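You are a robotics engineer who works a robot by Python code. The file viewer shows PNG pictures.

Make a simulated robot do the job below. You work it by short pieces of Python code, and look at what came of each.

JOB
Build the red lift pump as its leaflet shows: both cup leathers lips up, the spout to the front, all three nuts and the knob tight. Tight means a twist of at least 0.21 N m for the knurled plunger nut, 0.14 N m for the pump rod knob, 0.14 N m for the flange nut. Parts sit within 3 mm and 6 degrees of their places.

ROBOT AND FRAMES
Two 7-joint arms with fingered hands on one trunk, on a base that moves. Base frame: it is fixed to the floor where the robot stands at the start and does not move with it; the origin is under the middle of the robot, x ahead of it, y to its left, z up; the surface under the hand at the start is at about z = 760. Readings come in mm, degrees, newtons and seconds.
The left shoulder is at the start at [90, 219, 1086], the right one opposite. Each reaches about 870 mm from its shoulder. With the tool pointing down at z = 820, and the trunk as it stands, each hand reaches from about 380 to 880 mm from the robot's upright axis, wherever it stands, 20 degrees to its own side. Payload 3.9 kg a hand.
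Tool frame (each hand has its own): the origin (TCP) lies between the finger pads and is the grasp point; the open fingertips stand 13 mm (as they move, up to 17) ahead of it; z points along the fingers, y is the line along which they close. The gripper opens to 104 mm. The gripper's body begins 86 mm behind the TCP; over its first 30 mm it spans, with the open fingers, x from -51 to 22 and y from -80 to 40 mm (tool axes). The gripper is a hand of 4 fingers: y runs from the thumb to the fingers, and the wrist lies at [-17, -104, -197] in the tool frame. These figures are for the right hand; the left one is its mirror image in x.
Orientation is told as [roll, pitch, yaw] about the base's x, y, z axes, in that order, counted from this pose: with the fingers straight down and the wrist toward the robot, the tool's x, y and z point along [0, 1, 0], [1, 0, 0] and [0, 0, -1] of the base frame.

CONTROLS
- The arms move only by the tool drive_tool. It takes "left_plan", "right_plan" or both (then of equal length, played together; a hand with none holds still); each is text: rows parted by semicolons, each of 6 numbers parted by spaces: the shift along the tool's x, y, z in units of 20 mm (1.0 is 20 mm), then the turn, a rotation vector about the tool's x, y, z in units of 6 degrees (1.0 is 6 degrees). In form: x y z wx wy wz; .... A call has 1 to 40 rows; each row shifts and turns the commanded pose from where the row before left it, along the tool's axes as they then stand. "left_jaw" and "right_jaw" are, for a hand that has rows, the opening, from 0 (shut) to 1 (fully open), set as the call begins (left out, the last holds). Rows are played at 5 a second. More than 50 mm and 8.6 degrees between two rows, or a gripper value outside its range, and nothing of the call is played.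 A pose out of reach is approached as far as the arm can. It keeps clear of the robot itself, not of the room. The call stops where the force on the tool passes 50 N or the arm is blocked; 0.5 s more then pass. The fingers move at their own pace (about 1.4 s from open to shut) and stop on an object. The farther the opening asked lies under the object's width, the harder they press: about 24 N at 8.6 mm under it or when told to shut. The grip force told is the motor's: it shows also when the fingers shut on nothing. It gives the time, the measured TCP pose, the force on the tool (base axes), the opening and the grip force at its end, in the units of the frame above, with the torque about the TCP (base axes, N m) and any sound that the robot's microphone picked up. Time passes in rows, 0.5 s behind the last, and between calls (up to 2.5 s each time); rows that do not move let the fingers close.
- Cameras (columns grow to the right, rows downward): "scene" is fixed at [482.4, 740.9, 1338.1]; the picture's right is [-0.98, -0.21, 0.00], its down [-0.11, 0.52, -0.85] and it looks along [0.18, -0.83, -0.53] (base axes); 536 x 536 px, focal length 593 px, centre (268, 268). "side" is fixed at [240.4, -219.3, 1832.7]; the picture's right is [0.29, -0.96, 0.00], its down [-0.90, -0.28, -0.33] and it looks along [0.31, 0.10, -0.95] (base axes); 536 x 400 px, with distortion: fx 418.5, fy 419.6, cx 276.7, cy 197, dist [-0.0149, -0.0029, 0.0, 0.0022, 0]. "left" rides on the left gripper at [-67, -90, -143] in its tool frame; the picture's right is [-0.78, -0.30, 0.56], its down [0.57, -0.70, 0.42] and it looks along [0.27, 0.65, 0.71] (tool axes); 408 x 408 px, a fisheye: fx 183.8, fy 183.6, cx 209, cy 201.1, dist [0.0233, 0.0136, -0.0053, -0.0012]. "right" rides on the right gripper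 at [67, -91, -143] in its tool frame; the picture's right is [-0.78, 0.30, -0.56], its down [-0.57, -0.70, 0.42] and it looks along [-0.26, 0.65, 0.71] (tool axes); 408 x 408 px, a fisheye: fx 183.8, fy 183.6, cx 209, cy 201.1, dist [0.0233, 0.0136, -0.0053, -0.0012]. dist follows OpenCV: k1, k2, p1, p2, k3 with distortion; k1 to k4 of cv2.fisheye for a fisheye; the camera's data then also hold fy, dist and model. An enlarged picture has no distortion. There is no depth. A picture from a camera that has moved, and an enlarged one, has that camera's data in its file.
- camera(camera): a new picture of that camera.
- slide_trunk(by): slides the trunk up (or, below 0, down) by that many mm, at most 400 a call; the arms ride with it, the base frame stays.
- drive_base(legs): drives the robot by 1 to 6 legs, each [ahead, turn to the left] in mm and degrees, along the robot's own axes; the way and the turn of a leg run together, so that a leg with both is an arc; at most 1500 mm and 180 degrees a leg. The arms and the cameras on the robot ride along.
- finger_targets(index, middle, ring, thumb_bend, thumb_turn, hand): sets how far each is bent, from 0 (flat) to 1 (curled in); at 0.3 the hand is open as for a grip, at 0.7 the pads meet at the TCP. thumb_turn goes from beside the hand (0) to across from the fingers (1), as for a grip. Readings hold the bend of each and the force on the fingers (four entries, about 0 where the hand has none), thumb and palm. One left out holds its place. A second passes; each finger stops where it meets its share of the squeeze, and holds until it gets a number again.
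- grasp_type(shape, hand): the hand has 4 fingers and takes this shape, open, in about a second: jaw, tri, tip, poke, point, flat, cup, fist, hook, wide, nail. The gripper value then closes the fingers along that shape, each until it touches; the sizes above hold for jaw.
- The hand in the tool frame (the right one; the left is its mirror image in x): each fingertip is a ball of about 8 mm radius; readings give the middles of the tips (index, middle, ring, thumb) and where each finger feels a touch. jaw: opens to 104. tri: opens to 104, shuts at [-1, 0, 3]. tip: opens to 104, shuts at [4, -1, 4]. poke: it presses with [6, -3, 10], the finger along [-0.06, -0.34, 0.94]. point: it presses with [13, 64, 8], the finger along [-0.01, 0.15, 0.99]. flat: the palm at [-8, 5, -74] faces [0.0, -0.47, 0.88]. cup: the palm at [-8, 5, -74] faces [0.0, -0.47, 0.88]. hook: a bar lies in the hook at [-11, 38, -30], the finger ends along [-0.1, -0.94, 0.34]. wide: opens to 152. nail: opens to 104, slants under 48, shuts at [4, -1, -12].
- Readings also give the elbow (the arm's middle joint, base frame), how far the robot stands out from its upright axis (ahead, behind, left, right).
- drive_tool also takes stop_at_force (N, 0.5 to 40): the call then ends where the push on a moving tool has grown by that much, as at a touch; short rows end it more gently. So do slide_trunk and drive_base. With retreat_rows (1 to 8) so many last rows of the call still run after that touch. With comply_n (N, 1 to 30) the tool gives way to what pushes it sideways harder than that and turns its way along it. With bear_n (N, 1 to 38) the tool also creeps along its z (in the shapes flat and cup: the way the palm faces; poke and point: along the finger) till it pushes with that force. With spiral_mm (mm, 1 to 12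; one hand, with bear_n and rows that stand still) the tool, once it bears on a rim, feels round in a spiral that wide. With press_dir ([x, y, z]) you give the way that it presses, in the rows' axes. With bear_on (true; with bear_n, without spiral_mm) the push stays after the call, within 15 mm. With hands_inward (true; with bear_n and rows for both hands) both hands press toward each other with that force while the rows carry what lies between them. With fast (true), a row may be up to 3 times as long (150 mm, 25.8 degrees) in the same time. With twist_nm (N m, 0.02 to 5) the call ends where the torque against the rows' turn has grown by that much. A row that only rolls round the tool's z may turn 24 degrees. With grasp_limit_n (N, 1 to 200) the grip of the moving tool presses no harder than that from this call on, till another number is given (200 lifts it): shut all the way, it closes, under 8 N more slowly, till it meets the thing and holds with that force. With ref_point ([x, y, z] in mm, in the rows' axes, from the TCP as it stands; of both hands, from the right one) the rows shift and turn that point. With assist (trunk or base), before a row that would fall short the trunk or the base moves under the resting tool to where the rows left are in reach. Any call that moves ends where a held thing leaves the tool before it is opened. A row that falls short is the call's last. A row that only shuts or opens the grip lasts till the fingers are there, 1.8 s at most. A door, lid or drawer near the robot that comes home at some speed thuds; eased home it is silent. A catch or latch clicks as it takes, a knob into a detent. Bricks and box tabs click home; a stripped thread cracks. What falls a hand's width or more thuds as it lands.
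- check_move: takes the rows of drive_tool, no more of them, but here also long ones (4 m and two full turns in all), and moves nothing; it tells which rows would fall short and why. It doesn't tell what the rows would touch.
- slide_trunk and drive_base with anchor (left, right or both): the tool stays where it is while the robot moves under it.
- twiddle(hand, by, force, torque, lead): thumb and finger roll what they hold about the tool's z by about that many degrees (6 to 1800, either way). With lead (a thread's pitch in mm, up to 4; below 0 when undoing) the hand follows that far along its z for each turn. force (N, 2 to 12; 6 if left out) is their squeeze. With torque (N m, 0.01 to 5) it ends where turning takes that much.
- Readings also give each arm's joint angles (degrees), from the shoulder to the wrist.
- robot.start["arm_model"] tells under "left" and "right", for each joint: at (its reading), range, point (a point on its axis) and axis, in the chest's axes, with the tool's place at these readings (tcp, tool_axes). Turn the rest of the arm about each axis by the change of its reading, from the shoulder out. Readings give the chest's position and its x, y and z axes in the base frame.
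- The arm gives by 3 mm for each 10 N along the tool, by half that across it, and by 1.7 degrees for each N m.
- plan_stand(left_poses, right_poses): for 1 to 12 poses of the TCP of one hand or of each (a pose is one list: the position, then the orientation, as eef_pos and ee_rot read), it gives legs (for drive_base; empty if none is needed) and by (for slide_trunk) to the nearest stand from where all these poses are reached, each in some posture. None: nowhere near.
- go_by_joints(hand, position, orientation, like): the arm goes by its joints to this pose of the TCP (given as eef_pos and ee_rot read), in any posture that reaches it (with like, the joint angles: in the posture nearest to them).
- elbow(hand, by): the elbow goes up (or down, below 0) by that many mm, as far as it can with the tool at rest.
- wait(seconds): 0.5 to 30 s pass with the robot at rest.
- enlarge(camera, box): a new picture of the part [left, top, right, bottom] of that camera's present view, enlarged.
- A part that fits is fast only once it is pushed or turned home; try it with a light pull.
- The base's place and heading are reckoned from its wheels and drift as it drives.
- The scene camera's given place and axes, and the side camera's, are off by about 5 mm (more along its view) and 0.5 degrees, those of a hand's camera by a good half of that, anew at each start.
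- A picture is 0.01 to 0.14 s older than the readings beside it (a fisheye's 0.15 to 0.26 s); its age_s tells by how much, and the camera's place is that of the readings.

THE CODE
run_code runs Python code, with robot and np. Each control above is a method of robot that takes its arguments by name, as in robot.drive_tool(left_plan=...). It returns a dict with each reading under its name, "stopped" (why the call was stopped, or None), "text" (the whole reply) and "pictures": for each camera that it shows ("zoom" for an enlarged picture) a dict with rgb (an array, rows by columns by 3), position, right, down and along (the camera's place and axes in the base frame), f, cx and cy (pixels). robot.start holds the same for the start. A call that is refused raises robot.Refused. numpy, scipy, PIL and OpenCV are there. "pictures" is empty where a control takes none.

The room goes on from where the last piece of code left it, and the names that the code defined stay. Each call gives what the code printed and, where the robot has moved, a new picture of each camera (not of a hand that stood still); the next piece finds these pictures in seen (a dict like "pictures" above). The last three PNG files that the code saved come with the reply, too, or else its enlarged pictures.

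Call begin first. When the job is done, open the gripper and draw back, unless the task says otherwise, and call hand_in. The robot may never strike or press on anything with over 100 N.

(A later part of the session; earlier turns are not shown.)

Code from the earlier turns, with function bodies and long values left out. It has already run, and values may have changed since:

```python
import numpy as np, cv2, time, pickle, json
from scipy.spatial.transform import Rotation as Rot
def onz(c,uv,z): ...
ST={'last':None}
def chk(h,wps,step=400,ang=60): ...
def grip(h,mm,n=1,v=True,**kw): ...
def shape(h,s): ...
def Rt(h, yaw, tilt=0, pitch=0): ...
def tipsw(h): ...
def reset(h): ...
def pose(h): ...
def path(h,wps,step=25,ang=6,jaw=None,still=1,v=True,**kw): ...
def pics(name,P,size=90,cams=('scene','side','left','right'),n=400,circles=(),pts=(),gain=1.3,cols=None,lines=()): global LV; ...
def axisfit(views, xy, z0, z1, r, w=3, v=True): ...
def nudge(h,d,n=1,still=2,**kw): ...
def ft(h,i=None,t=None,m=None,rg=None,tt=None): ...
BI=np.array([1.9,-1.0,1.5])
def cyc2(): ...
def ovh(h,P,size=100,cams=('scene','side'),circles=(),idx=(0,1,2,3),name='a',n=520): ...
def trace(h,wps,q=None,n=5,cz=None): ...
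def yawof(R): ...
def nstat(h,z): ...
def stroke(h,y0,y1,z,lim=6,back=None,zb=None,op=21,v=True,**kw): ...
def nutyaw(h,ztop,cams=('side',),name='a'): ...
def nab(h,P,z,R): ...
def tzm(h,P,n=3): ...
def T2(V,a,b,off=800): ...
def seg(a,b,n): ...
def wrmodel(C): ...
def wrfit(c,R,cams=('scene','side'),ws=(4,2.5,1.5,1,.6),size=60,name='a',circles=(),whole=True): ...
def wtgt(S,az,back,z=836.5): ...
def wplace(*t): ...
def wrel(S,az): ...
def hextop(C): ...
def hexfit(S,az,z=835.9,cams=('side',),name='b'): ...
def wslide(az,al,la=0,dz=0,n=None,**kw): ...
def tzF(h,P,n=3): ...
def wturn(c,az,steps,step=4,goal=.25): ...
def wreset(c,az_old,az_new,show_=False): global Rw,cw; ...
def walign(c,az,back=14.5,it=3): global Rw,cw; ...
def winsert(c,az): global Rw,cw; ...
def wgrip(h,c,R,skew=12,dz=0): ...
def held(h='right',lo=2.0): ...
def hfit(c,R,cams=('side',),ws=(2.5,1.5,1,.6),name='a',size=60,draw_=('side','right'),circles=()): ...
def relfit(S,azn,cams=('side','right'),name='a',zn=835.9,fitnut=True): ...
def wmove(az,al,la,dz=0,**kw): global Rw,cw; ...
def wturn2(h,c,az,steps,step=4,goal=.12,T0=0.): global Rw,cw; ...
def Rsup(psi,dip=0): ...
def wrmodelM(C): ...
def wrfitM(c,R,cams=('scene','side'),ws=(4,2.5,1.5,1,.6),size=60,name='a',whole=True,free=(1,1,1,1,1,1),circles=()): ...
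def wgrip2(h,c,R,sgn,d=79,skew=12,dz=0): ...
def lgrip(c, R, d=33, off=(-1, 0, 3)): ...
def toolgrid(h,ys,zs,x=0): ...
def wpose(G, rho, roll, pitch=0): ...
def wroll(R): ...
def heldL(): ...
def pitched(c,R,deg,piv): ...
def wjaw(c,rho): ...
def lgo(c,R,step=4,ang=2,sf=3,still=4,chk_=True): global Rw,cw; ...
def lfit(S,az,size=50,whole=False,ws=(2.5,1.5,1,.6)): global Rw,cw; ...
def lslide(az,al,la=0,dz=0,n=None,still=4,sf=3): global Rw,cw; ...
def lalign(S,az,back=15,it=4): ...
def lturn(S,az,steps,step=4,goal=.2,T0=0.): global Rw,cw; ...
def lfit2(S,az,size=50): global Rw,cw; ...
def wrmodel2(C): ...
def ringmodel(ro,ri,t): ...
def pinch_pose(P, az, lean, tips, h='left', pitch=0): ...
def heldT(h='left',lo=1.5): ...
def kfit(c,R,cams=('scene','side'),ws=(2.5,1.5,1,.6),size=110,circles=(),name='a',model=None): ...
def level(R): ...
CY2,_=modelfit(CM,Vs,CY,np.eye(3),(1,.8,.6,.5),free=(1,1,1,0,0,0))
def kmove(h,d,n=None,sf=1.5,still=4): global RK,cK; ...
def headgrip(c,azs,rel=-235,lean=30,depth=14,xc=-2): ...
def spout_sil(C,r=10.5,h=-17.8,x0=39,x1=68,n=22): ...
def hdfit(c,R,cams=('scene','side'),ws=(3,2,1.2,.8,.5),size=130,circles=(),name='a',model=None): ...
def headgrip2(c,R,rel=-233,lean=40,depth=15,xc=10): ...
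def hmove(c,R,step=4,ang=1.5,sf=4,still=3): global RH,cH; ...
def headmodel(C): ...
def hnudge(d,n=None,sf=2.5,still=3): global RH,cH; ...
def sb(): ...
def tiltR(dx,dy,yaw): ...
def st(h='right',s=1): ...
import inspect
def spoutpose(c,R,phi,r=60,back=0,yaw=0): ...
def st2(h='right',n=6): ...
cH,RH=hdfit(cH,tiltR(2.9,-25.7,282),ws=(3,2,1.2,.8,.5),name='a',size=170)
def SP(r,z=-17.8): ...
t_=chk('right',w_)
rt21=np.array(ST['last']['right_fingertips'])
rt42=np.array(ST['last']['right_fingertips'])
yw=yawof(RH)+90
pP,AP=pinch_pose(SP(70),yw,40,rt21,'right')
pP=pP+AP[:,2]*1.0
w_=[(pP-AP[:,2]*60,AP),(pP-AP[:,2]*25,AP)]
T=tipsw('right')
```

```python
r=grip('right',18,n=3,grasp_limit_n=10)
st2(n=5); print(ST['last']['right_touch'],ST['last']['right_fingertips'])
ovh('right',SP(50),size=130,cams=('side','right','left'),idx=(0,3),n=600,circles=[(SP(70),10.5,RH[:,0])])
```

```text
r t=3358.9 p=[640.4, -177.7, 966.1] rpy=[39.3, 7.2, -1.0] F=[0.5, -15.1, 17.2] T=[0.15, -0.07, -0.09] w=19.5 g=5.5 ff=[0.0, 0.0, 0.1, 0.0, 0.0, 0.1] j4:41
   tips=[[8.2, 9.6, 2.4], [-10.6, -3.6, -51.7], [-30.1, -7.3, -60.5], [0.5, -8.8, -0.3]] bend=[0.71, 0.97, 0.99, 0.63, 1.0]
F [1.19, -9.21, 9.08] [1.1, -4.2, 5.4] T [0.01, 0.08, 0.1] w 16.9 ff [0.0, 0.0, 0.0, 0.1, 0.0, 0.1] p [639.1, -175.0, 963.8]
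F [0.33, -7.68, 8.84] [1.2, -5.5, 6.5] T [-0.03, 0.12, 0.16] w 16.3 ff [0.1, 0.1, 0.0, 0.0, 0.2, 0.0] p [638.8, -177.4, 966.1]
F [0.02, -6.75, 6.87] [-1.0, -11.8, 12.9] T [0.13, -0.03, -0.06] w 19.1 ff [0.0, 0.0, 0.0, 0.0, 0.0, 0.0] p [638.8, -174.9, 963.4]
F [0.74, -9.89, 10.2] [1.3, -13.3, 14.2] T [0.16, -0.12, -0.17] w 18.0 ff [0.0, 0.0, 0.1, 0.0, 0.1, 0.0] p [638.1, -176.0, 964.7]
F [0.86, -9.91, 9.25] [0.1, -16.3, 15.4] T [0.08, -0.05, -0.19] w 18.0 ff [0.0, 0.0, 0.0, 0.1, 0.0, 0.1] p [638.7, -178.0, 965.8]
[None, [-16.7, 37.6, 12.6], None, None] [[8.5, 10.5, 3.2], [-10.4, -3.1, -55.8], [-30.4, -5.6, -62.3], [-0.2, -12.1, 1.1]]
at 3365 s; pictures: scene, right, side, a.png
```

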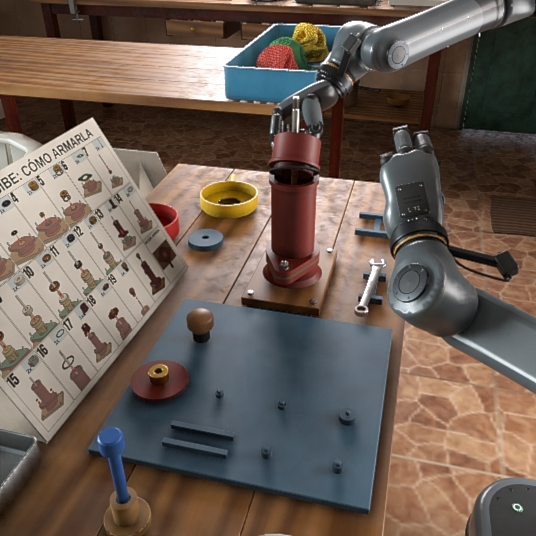

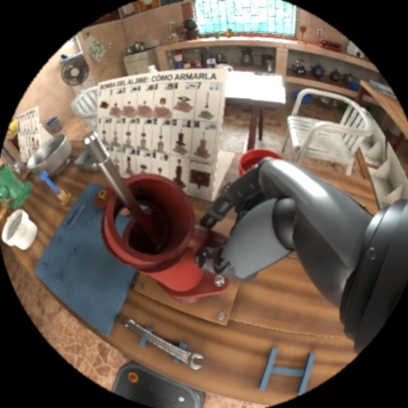

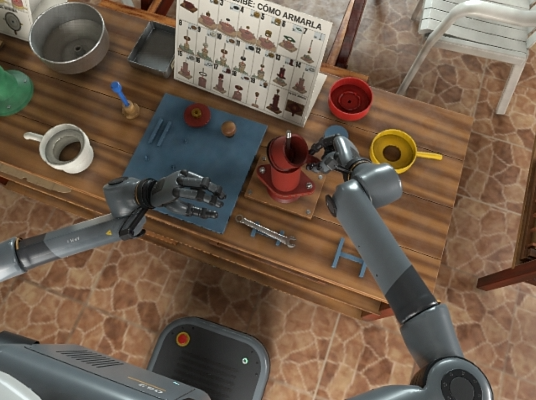

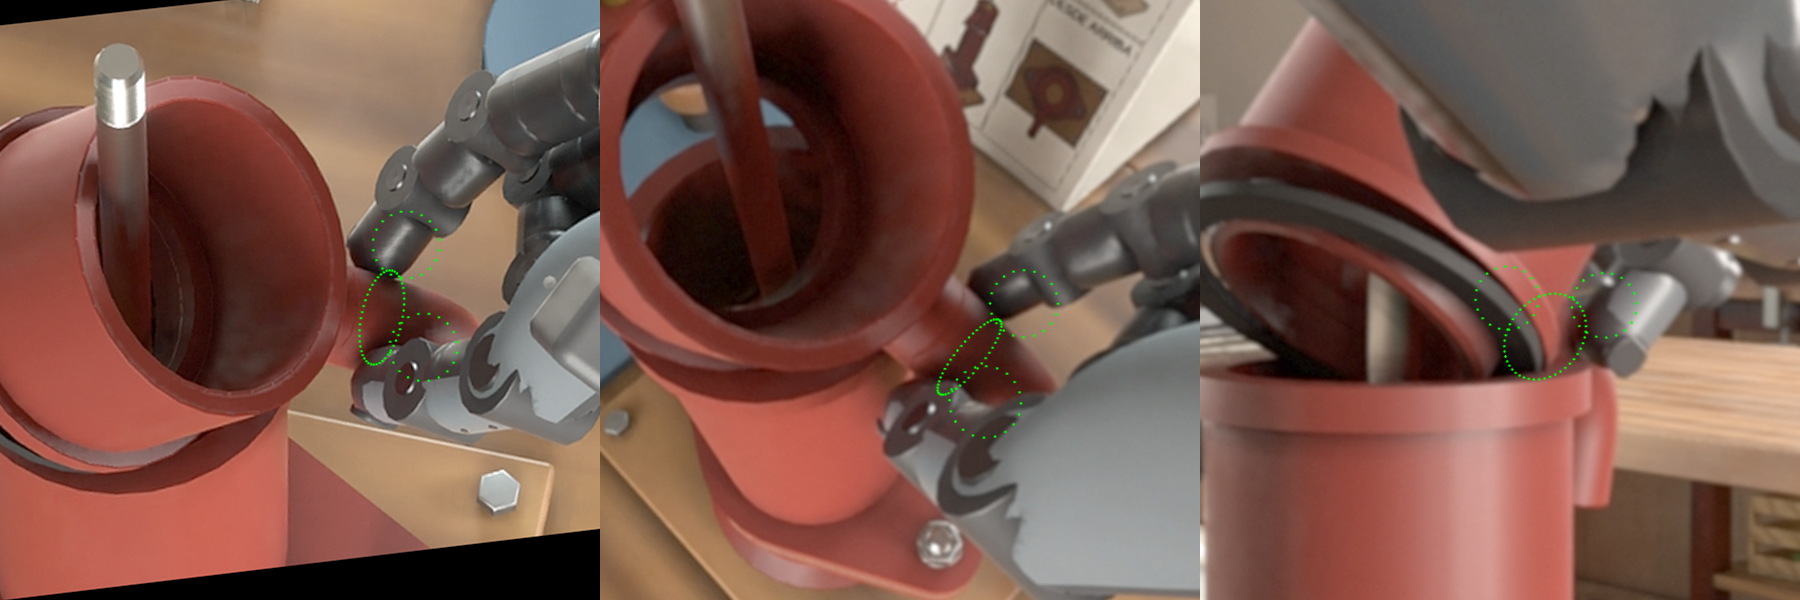

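```python
r=grip('right',50,n=2)
st2(n=2)
cH,RH=hdfit(cH,RH,ws=(5,3,2,1.2,.8,.5),name='a',size=170); print(sb())
ovh('right',SP(50),size=130,cams=('side','right','left'),idx=(0,3),n=600,circles=[(SP(70),10.5,RH[:,0])],name='b')
```

```text
r t=3370.4 p=[637.1, -171.3, 960.3] rpy=[39.3, 7.9, -0.5] F=[-0.6, 0.3, 0.1] T=[0.02, 0.01, 0.01] w=47.4 g=0.0 ff=[0.1, 0.0, 0.0, 0.0, 0.0, 0.0] j4:41
   tips=[[9.4, 32.2, 4.5], [-10.8, -4.3, -46.0], [-30.2, -7.0, -54.3], [-0.1, -33.6, 2.9]] bend=[0.51, 0.93, 0.95, 0.51, 1.0]
F [-0.05, 0.15, 0.0] [-0.3, -0.1, 0.0] T [-0.02, -0.02, 0.03] w 47.4 ff [0.1, 0.0, 0.0, 0.1, 0.1, 0.0] p [637.0, -171.5, 960.3]
F [0.0, 0.11, -0.18] [-0.2, 0.4, -0.1] T [0.01, -0.01, 0.01] w 47.4 ff [0.0, 0.0, 0.0, 0.1, 0.1, 0.0] p [637.0, -171.5, 960.2]
fit c [ 626.65 -116.49 1008.51] tilt(dx,dy deg) [  2.08 -24.42] yaw -80.24 n 383 med 0.08
[624.74 -93.99 960.78]
at 3371 s; pictures: scene, right, side, a.png, b.png
```

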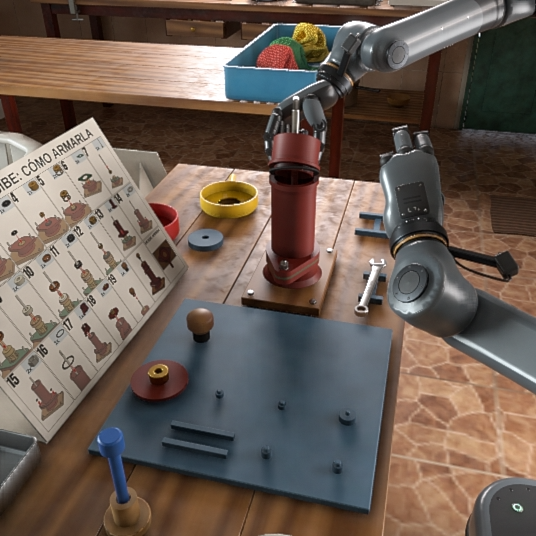

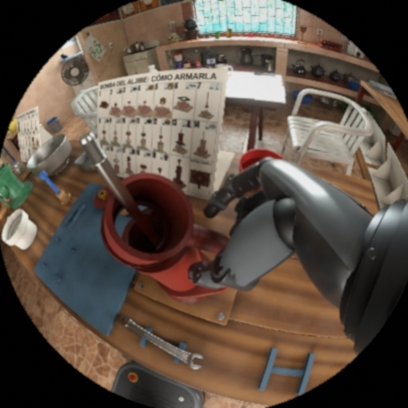

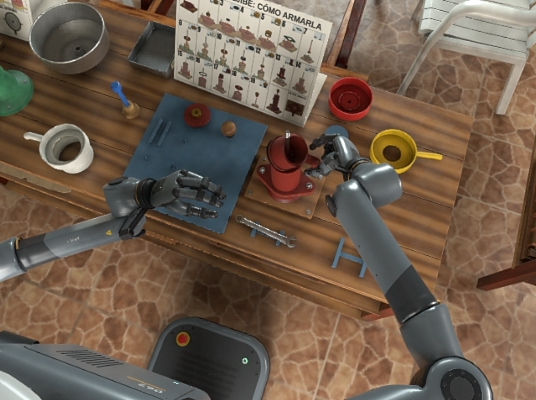

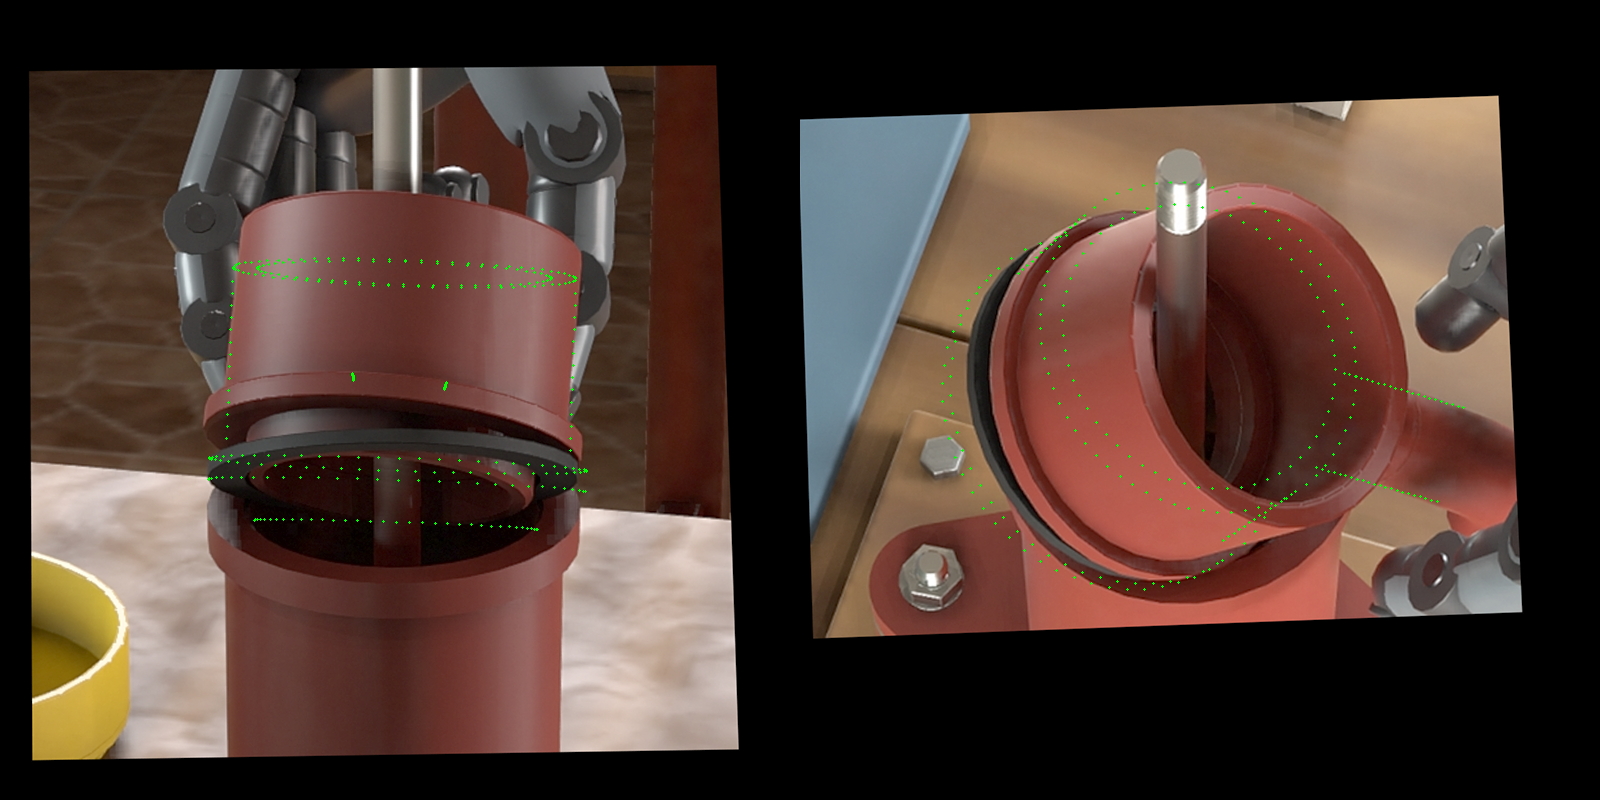

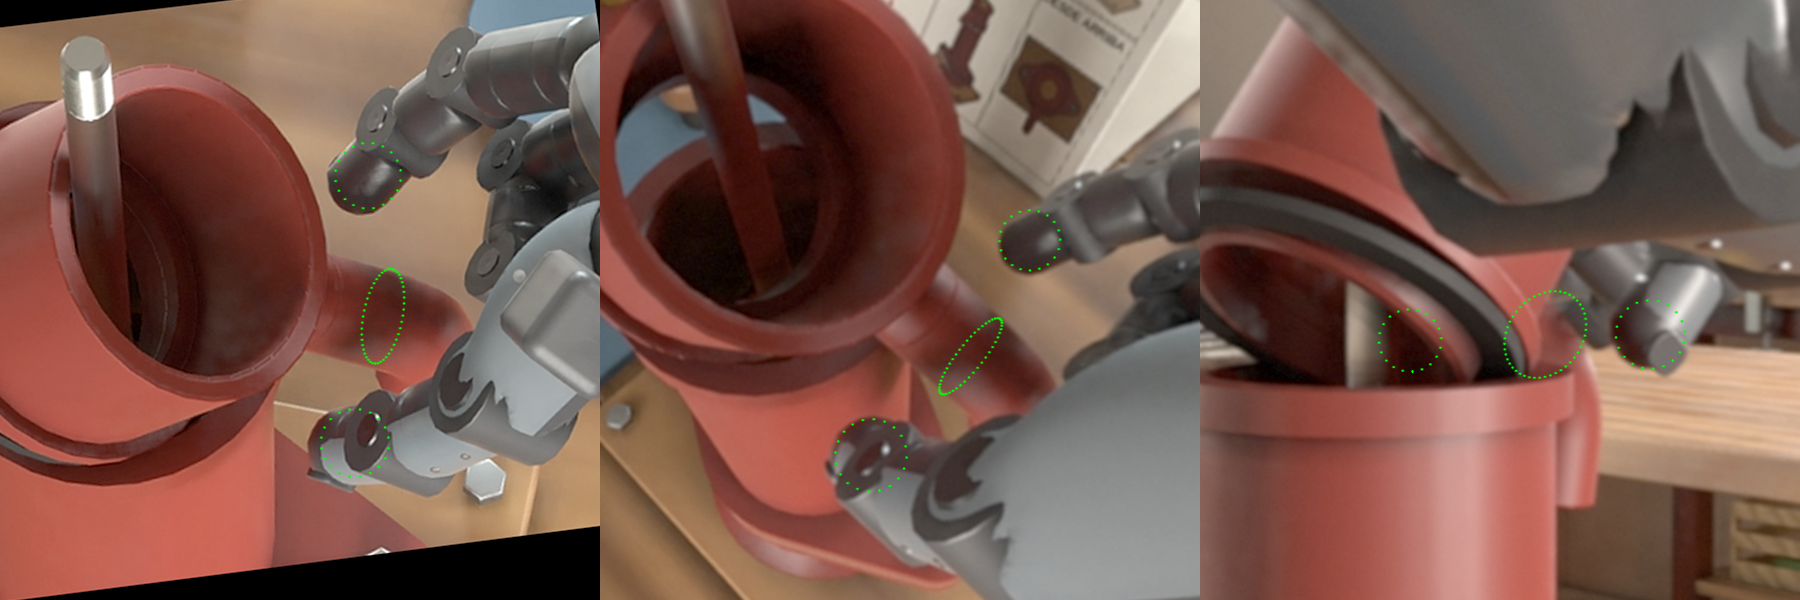

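```python
cH,RH=hdfit(np.array([629,-127,1010.]),tiltR(-4,-39,277),ws=(6,4,3,2,1.2,.8,.5),name='a',size=170); print(sb(),[SP(r).round(1) for r in (40,60,70)],SP(93.5,-37.8))
T=tipsw('right'); print([(RH.T@(t+BI-cH)).round(1).tolist() for t in T])
```

```text
fit c [ 627.91 -131.44 1009.3 ] tilt(dx,dy deg) [  0.58 -35.68] yaw -77.14 n 516 med 0.11
[627.37 -98.56 967.99] [array([ 634.8, -151.1,  970.8]), array([ 638.3, -166.5,  958.5]), array([ 640. , -174.2,  952.4])] [ 643.94 -179.82  922.27]
[[61.9, 33.3, -19.0], [73.4, -2.8, 34.5], [91.7, -9.9, 42.8], [53.7, -32.3, -11.4]]
at 3371 s; pictures: a.png
```

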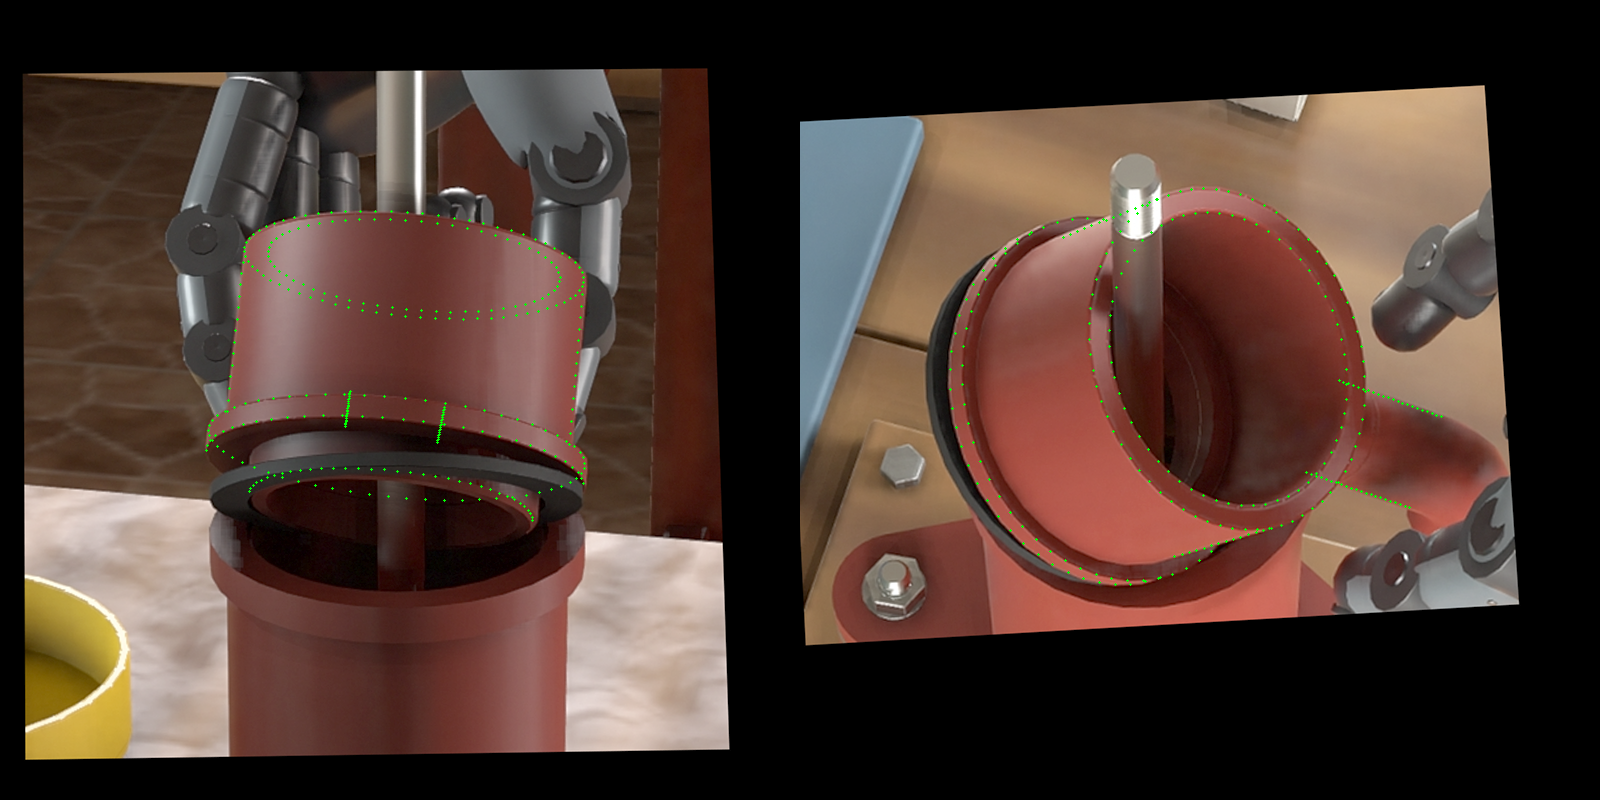

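```python
reset('right')
yw=yawof(RH)+90
pP,AP=pinch_pose(SP(69),yw,42,rt21,'right'); pP=pP+AP[:,2]*1.0
w_=[(pP,AP)]; t_=chk('right',w_); assert 'every row' in t_
r=path('right',w_,step=4,still=3,stop_at_force=2.5)
def tipsH(h='right'): return [(RH.T@(t+BI-cH)).round(1).tolist() for t in tipsw(h)[[0,3]]]
print(tipsH())
r=ft('right',i=0.56,t=0.56); print(r['right_fingertips'],r['right_bend'],r['right_gripper_width'],r['right_finger forces'],r['right_shape']); print(tipsH())
ovh('right',SP(60),size=110,cams=('side','right','left'),idx=(0,3),n=600,circles=[(SP(69),10.5,RH[:,0])],name='b')
```

```text
r t=3372.8 p=[639.0, -176.6, 949.2] rpy=[41.5, 8.3, 2.8] F=[-0.4, 0.2, 1.1] T=[0.02, 0.01, 0.01] w=47.4 g=0.0 ff=[0.0, 0.0, 0.0, 0.1, 0.0, 0.1] j4:45
[[71.4, 32.8, -24.7], [65.9, -32.7, -14.8]]
[[8.9, 25.6, 5.3], [-10.8, -4.3, -46.0], [-30.2, -7.0, -54.3], [1.1, -27.2, 3.0]] [0.56, 0.93, 0.95, 0.55, 1.0] 38.1 [0.0, 0.1, 0.0, 0.0, 0.0, 0.1] fingers
[[70.3, 26.3, -24.6], [66.1, -26.2, -15.7]]
at 3374 s; pictures: scene, right, side, b.png
```

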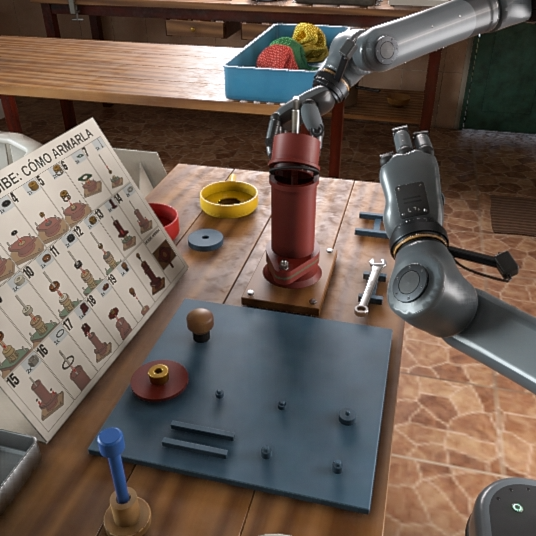

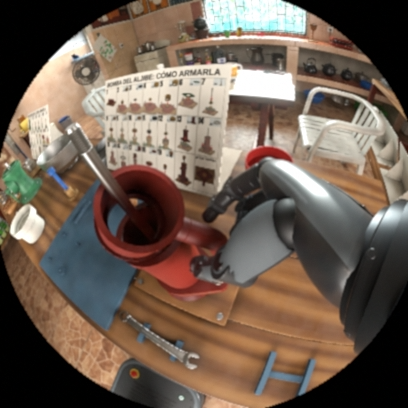

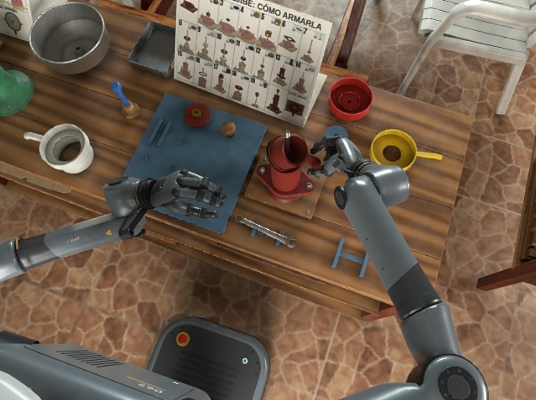

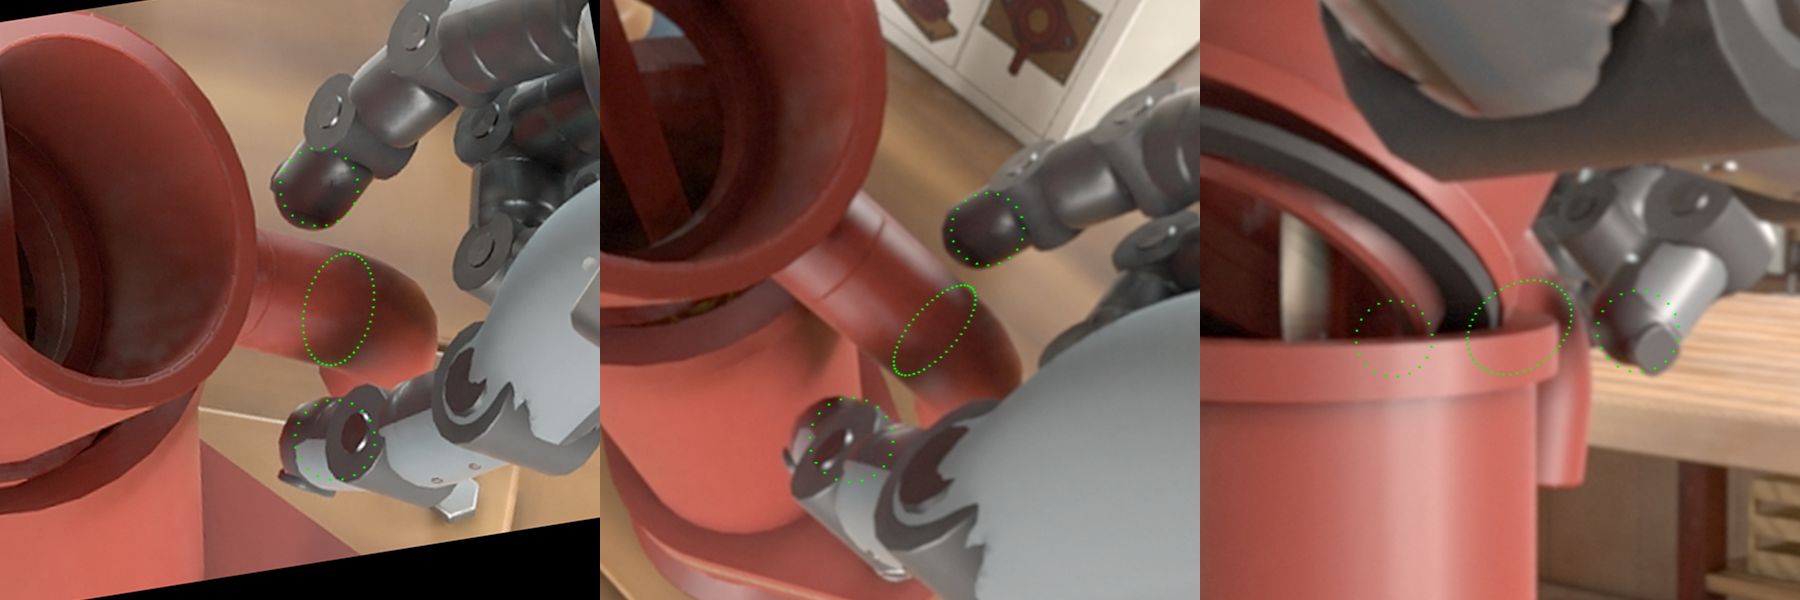

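```python
def fts(h,i,t,n=2,**k):
    r=ft(h,i=i,t=t,**k); T_=np.array(r[h+'_fingertips'])
    print('ft',i,t,'tips',T_[[0,3]].tolist(),'gap',np.linalg.norm(T_[0]-T_[3]).round(1),'bend',r[h+'_bend'],'w',r[h+'_gripper_width'],'ff',r[h+'_finger forces'],'F',r[h+'_contact_force'])
    st2(h,n)
fts('right',0.60,0.60,n=0)
fts('right',0.62,0.62,n=1)
fts('right',0.635,0.635,n=3)
ovh('right',SP(60),size=110,cams=('side','right','left'),idx=(0,3),n=600,circles=[(SP(69),10.5,RH[:,0])],name='b')
```

```text
ft 0.6 0.6 tips [[8.8, 21.1, 4.2], [1.4, -21.7, 2.1]] gap 43.5 bend [0.6, 0.93, 0.95, 0.59, 1.0] w 29.2 ff [0.0, 0.0, 0.1, 0.0, 0.1, 0.0] F [-0.7, -0.4, 0.6]
ft 0.62 0.62 tips [[8.3, 17.6, 3.6], [1.7, -20.0, 3.2]] gap 38.2 bend [0.62, 0.93, 0.95, 0.62, 1.0] w 24.0 ff [0.0, 0.0, 0.1, 0.0, 0.1, 0.1] F [0.8, -0.4, 0.4]
F [0.26, 0.44, -0.37] [-0.2, 0.0, -0.7] T [-0.01, 0.01, -0.03] w 24.0 ff [0.0, 0.1, 0.1, 0.0, 0.0, 0.0] p [639.1, -176.6, 949.2]
ft 0.635 0.635 tips [[8.3, 17.6, 3.6], [1.8, -19.0, 3.6]] gap 37.2 bend [0.62, 0.93, 0.95, 0.63, 1.0] w 22.3 ff [0.1, 0.1, 0.0, 0.1, 0.0, 0.1] F [0.7, -1.7, -1.2]
F [0.5, -0.4, -0.55] [-0.2, 0.3, -0.3] T [0.04, -0.02, 0.01] w 22.2 ff [0.1, 0.0, 0.0, 0.0, 0.0, 0.1] p [639.2, -176.7, 949.0]
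F [0.59, -0.32, -0.65] [0.1, 0.0, -0.4] T [0.0, 0.02, 0.0] w 22.1 ff [0.0, 0.0, 0.0, 0.0, 0.1, 0.1] p [639.2, -176.7, 949.0]
F [0.16, -0.58, -0.76] [0.4, -0.7, -0.2] T [-0.01, -0.02, 0.03] w 22.1 ff [0.0, 0.0, 0.1, 0.0, 0.0, 0.0] p [639.2, -176.8, 949.0]
at 3383 s; pictures: scene, right, side, b.png
```

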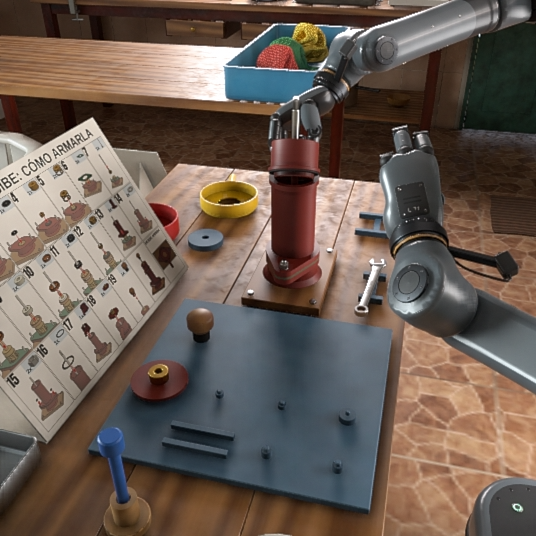

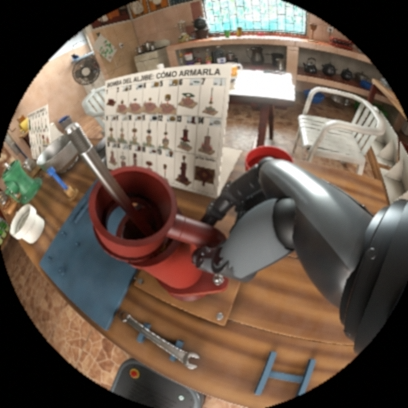

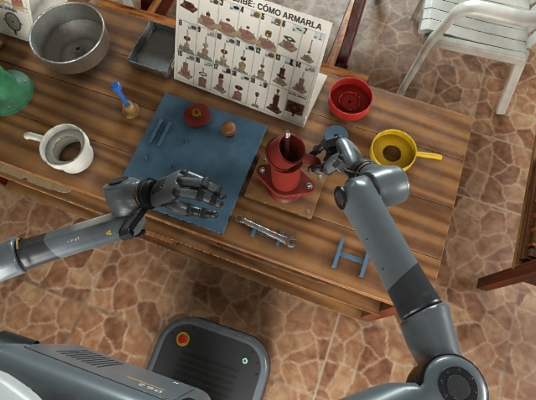

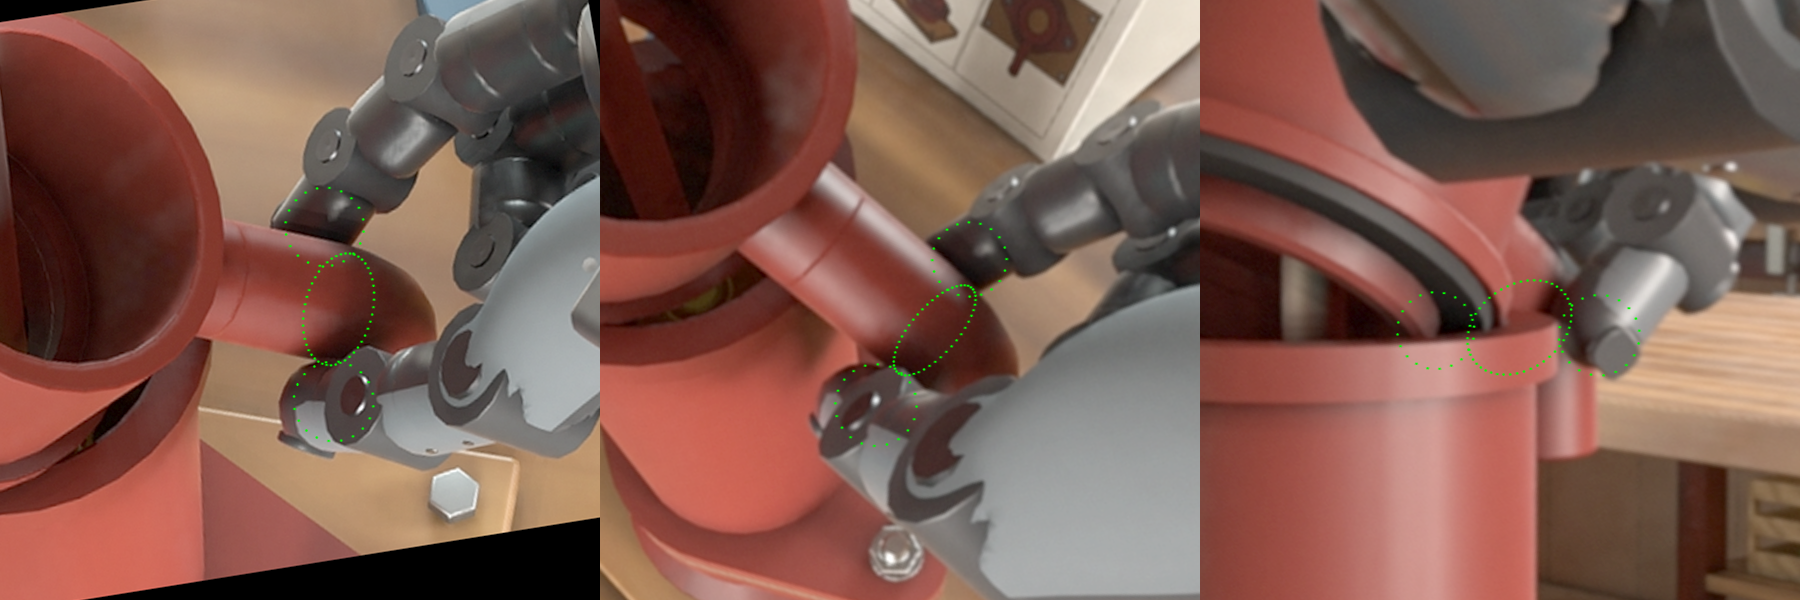

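```python
fts('right',0.655,0.655,n=2)
cH,RH=hdfit(np.array([628.5,-122,1009.]),tiltR(1,-30,282),ws=(6,4,3,2,1.2,.8,.5),name='a',size=170); print(sb(),tipsH())
```

```text
ft 0.655 0.655 tips [[8.1, 16.6, 4.8], [2.0, -18.1, 3.8]] gap 35.2 bend [0.63, 0.93, 0.95, 0.65, 1.0] w 19.7 ff [0.1, 0.1, 0.1, 0.0, 0.0, 0.0] F [0.7, -0.4, -0.4]
F [-0.14, -0.68, -0.71] [0.5, -1.0, -1.6] T [-0.03, -0.02, -0.05] w 19.6 ff [0.0, 0.0, 0.0, 0.0, 0.1, 0.0] p [638.7, -177.9, 948.5]
F [0.42, -0.76, -0.71] [0.5, -2.5, -2.1] T [-0.04, 0.0, 0.01] w 19.5 ff [0.0, 0.1, 0.0, 0.0, 0.0, 0.0] p [638.7, -177.7, 948.5]
fit c [ 628.91 -119.19 1008.58] tilt(dx,dy deg) [  4.34 -27.97] yaw -79.44 n 508 med 0.08
[624.91 -93.42 962.67] [[74.6, 18.3, -24.6], [74.1, -16.8, -22.3]]
at 3390 s; pictures: scene, side, a.png
```

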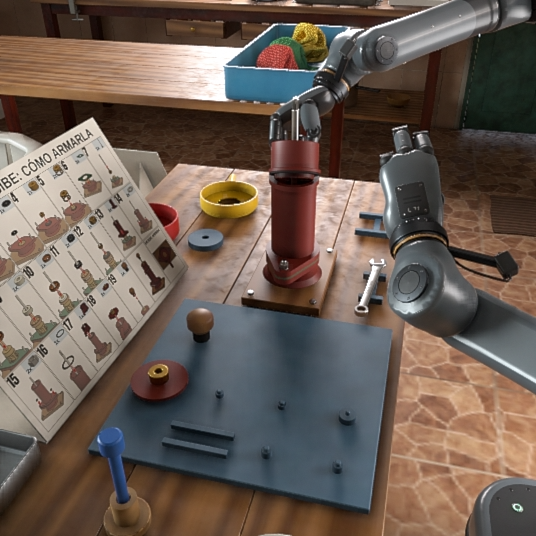

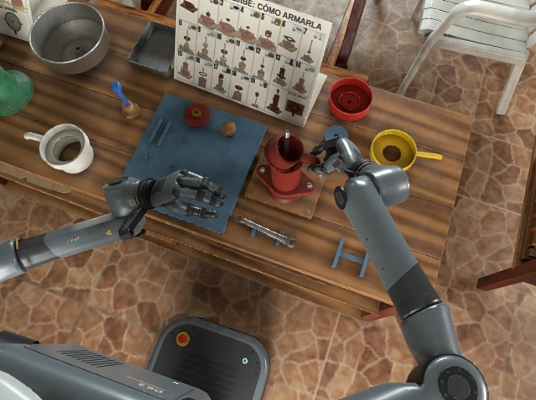

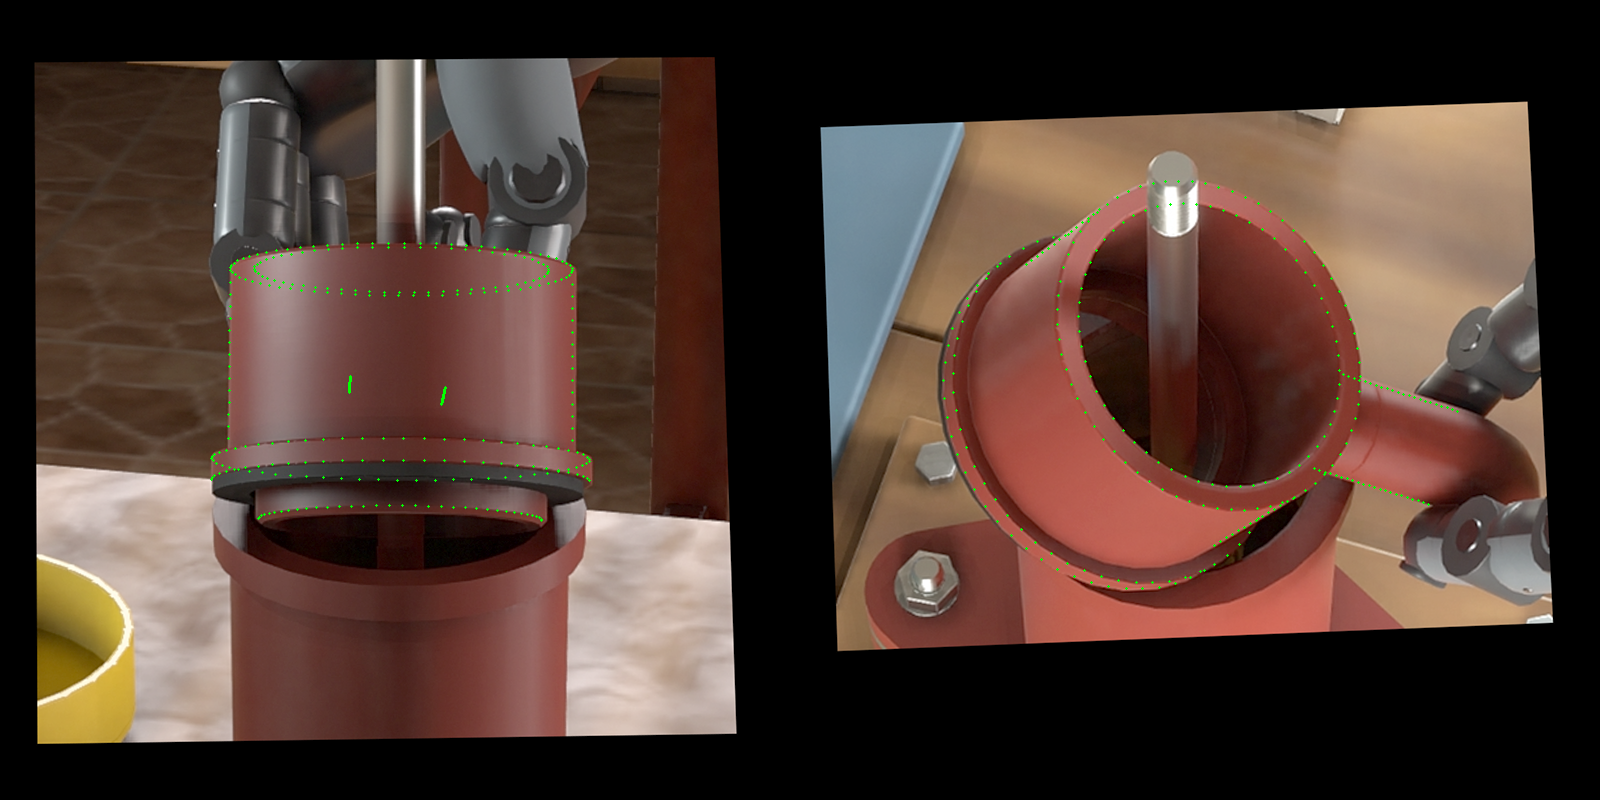

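```python
an=np.radians(np.arange(0,360,2.)); cs=np.c_[np.cos(an),np.sin(an)]
def ringpts(r_,z_): return np.c_[cs*r_,np.full(len(cs),z_)]
HP=np.vstack([ringpts(38.7,-47.6),ringpts(35,-47.6),ringpts(31,-47.6),ringpts(39.5,-44.6),ringpts(29.3,-52.8),ringpts(27,-52.8),ringpts(30,-52),ringpts(30,-50)])
RP=np.vstack([ringpts(r_,0) for r_ in (31.2,33,36,39.5)])
def restz(th,d):
    R_=Rot.from_euler('x',th,degrees=True).as_matrix(); s=R_@[0,0,-52.8]
    for z in np.arange(-8,14,0.1):
        c=np.array([0,d,z])-s; W=HP@R_.T+c; rr=np.hypot(W[:,0],W[:,1])
        if ((rr>31)&(rr<39.5)&(W[:,2]<0)).any(): continue
        Q=(RP-c)@R_; q=np.hypot(Q[:,0],Q[:,1])
        if (((q<30)&(q>27)&(Q[:,2]>-52.5))|((q<38.7)&(q>27)&(Q[:,2]>-47.6)&(Q[:,2]<-40))).any(): continue
        return z,c,R_
print('rows tilt, cols d: spigot z | pinch y,z')
for th in (28,24,20,16,12,8,4,0):
    print(th,' '.join('%5.1f(%4.0f,%4.0f)'%(z,*(c+R_@[0,-73.4,-23.5]+CY2)[1:]) for z,c,R_ in (restz(th,d) for d in (18,15,12,9,6,3,0))))
print(cH+RH@[74.5,0,-23.5],sb()-CY2)
```

```text
rows tilt, cols d: spigot z | pinch y,z
28   6.1(-172, 955)   7.1(-175, 956)   8.1(-178, 957)  10.2(-181, 959)  13.1(-184, 962)  13.6(-187, 962)  13.6(-190, 962)
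24   5.0(-173, 959)   5.4(-176, 960)   6.6(-179, 961)   8.3(-182, 962)  11.0(-185, 965)  11.0(-188, 965)  11.0(-191, 965)
20   3.3(-173, 963)   3.7(-176, 963)   4.7(-179, 964)   6.6(-182, 966)   8.4(-185, 968)   8.4(-188, 968)   8.4(-191, 968)
16   1.7(-173, 967)   2.0(-176, 967)   3.0(-179, 968)   4.5(-182, 970)   5.7(-185, 971)   5.7(-188, 971)   5.7(-191, 971)
12   1.3(-172, 972)   0.9(-175, 972)   0.9(-178, 972)   2.2(-181, 973)   3.0(-184, 974)   3.0(-187, 974)   3.0(-190, 974)
8   0.9(-171, 977)   0.6(-174, 977)   0.2(-177, 976)  -0.2(-180, 976)   0.3(-183, 976)   0.3(-186, 976)   0.3(-189, 976)
4   0.5(-169, 982)   0.3(-172, 982)   0.1(-175, 981)  -0.1(-178, 981)  -0.4(-181, 981)  -1.1(-184, 980)  -2.4(-187, 979)
0   0.1(-167, 987)   0.1(-170, 987)   0.1(-173, 987)   0.1(-176, 987)   0.1(-179, 987)   0.1(-182, 987)  -5.1(-185, 981)
[ 639.   -171.41  951.36] [-3.28 18.45  5.41]
at 3390 s; pictures: none, as the robot has not moved
```

```python
def hstep(d,sf=6,fit=True,guess=None,n=None):
    global cH,RH
    r=nudge('right',d,n=n or max(1,int(np.linalg.norm(d)/2)),still=3,stop_at_force=sf)
    print('F',r.get('right_mean force'),'w',r['right_gripper_width'],'ff',r['right_finger forces'],'p',r['right_eef_pos'],'cmd',pose('right')[0],'stop',r['stopped'])
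    if guess is not None: cH,RH=guess
    if fit:
        cH,RH=hdfit(cH,RH,ws=(6,4,3,2,1.2,.8,.5),name='a',size=150); print('sb-CY',(sb()-CY2).round(1),tipsH())
    return r
def guessH(th,d,dx=0,yaw=None):
    z,c,R_=restz(th,d); return c+CY2+[dx,0,0],tiltR(1,-th,yawof(RH) if yaw is None else yaw)
r=hstep([0.5,-4,14],guess=guessH(17,15))
```

```text
F [0.1, -2.09, 1.0] w 17.0 ff [0.0, 0.0, 0.1, 0.0, 0.1, 0.0] p [640.2, -181.0, 963.1] cmd [ 639.68 -180.86  963.54] stop None
fit c [ 627.47 -112.39 1014.18] tilt(dx,dy deg) [  3.42 -17.91] yaw -75.2 n 408 med 0.12
sb-CY [-3.9 16.   6.9] [[77.4, 11.5, -26.0], [75.2, -19.4, -23.4]]
at 3397 s; pictures: scene, right, side, a.png
```

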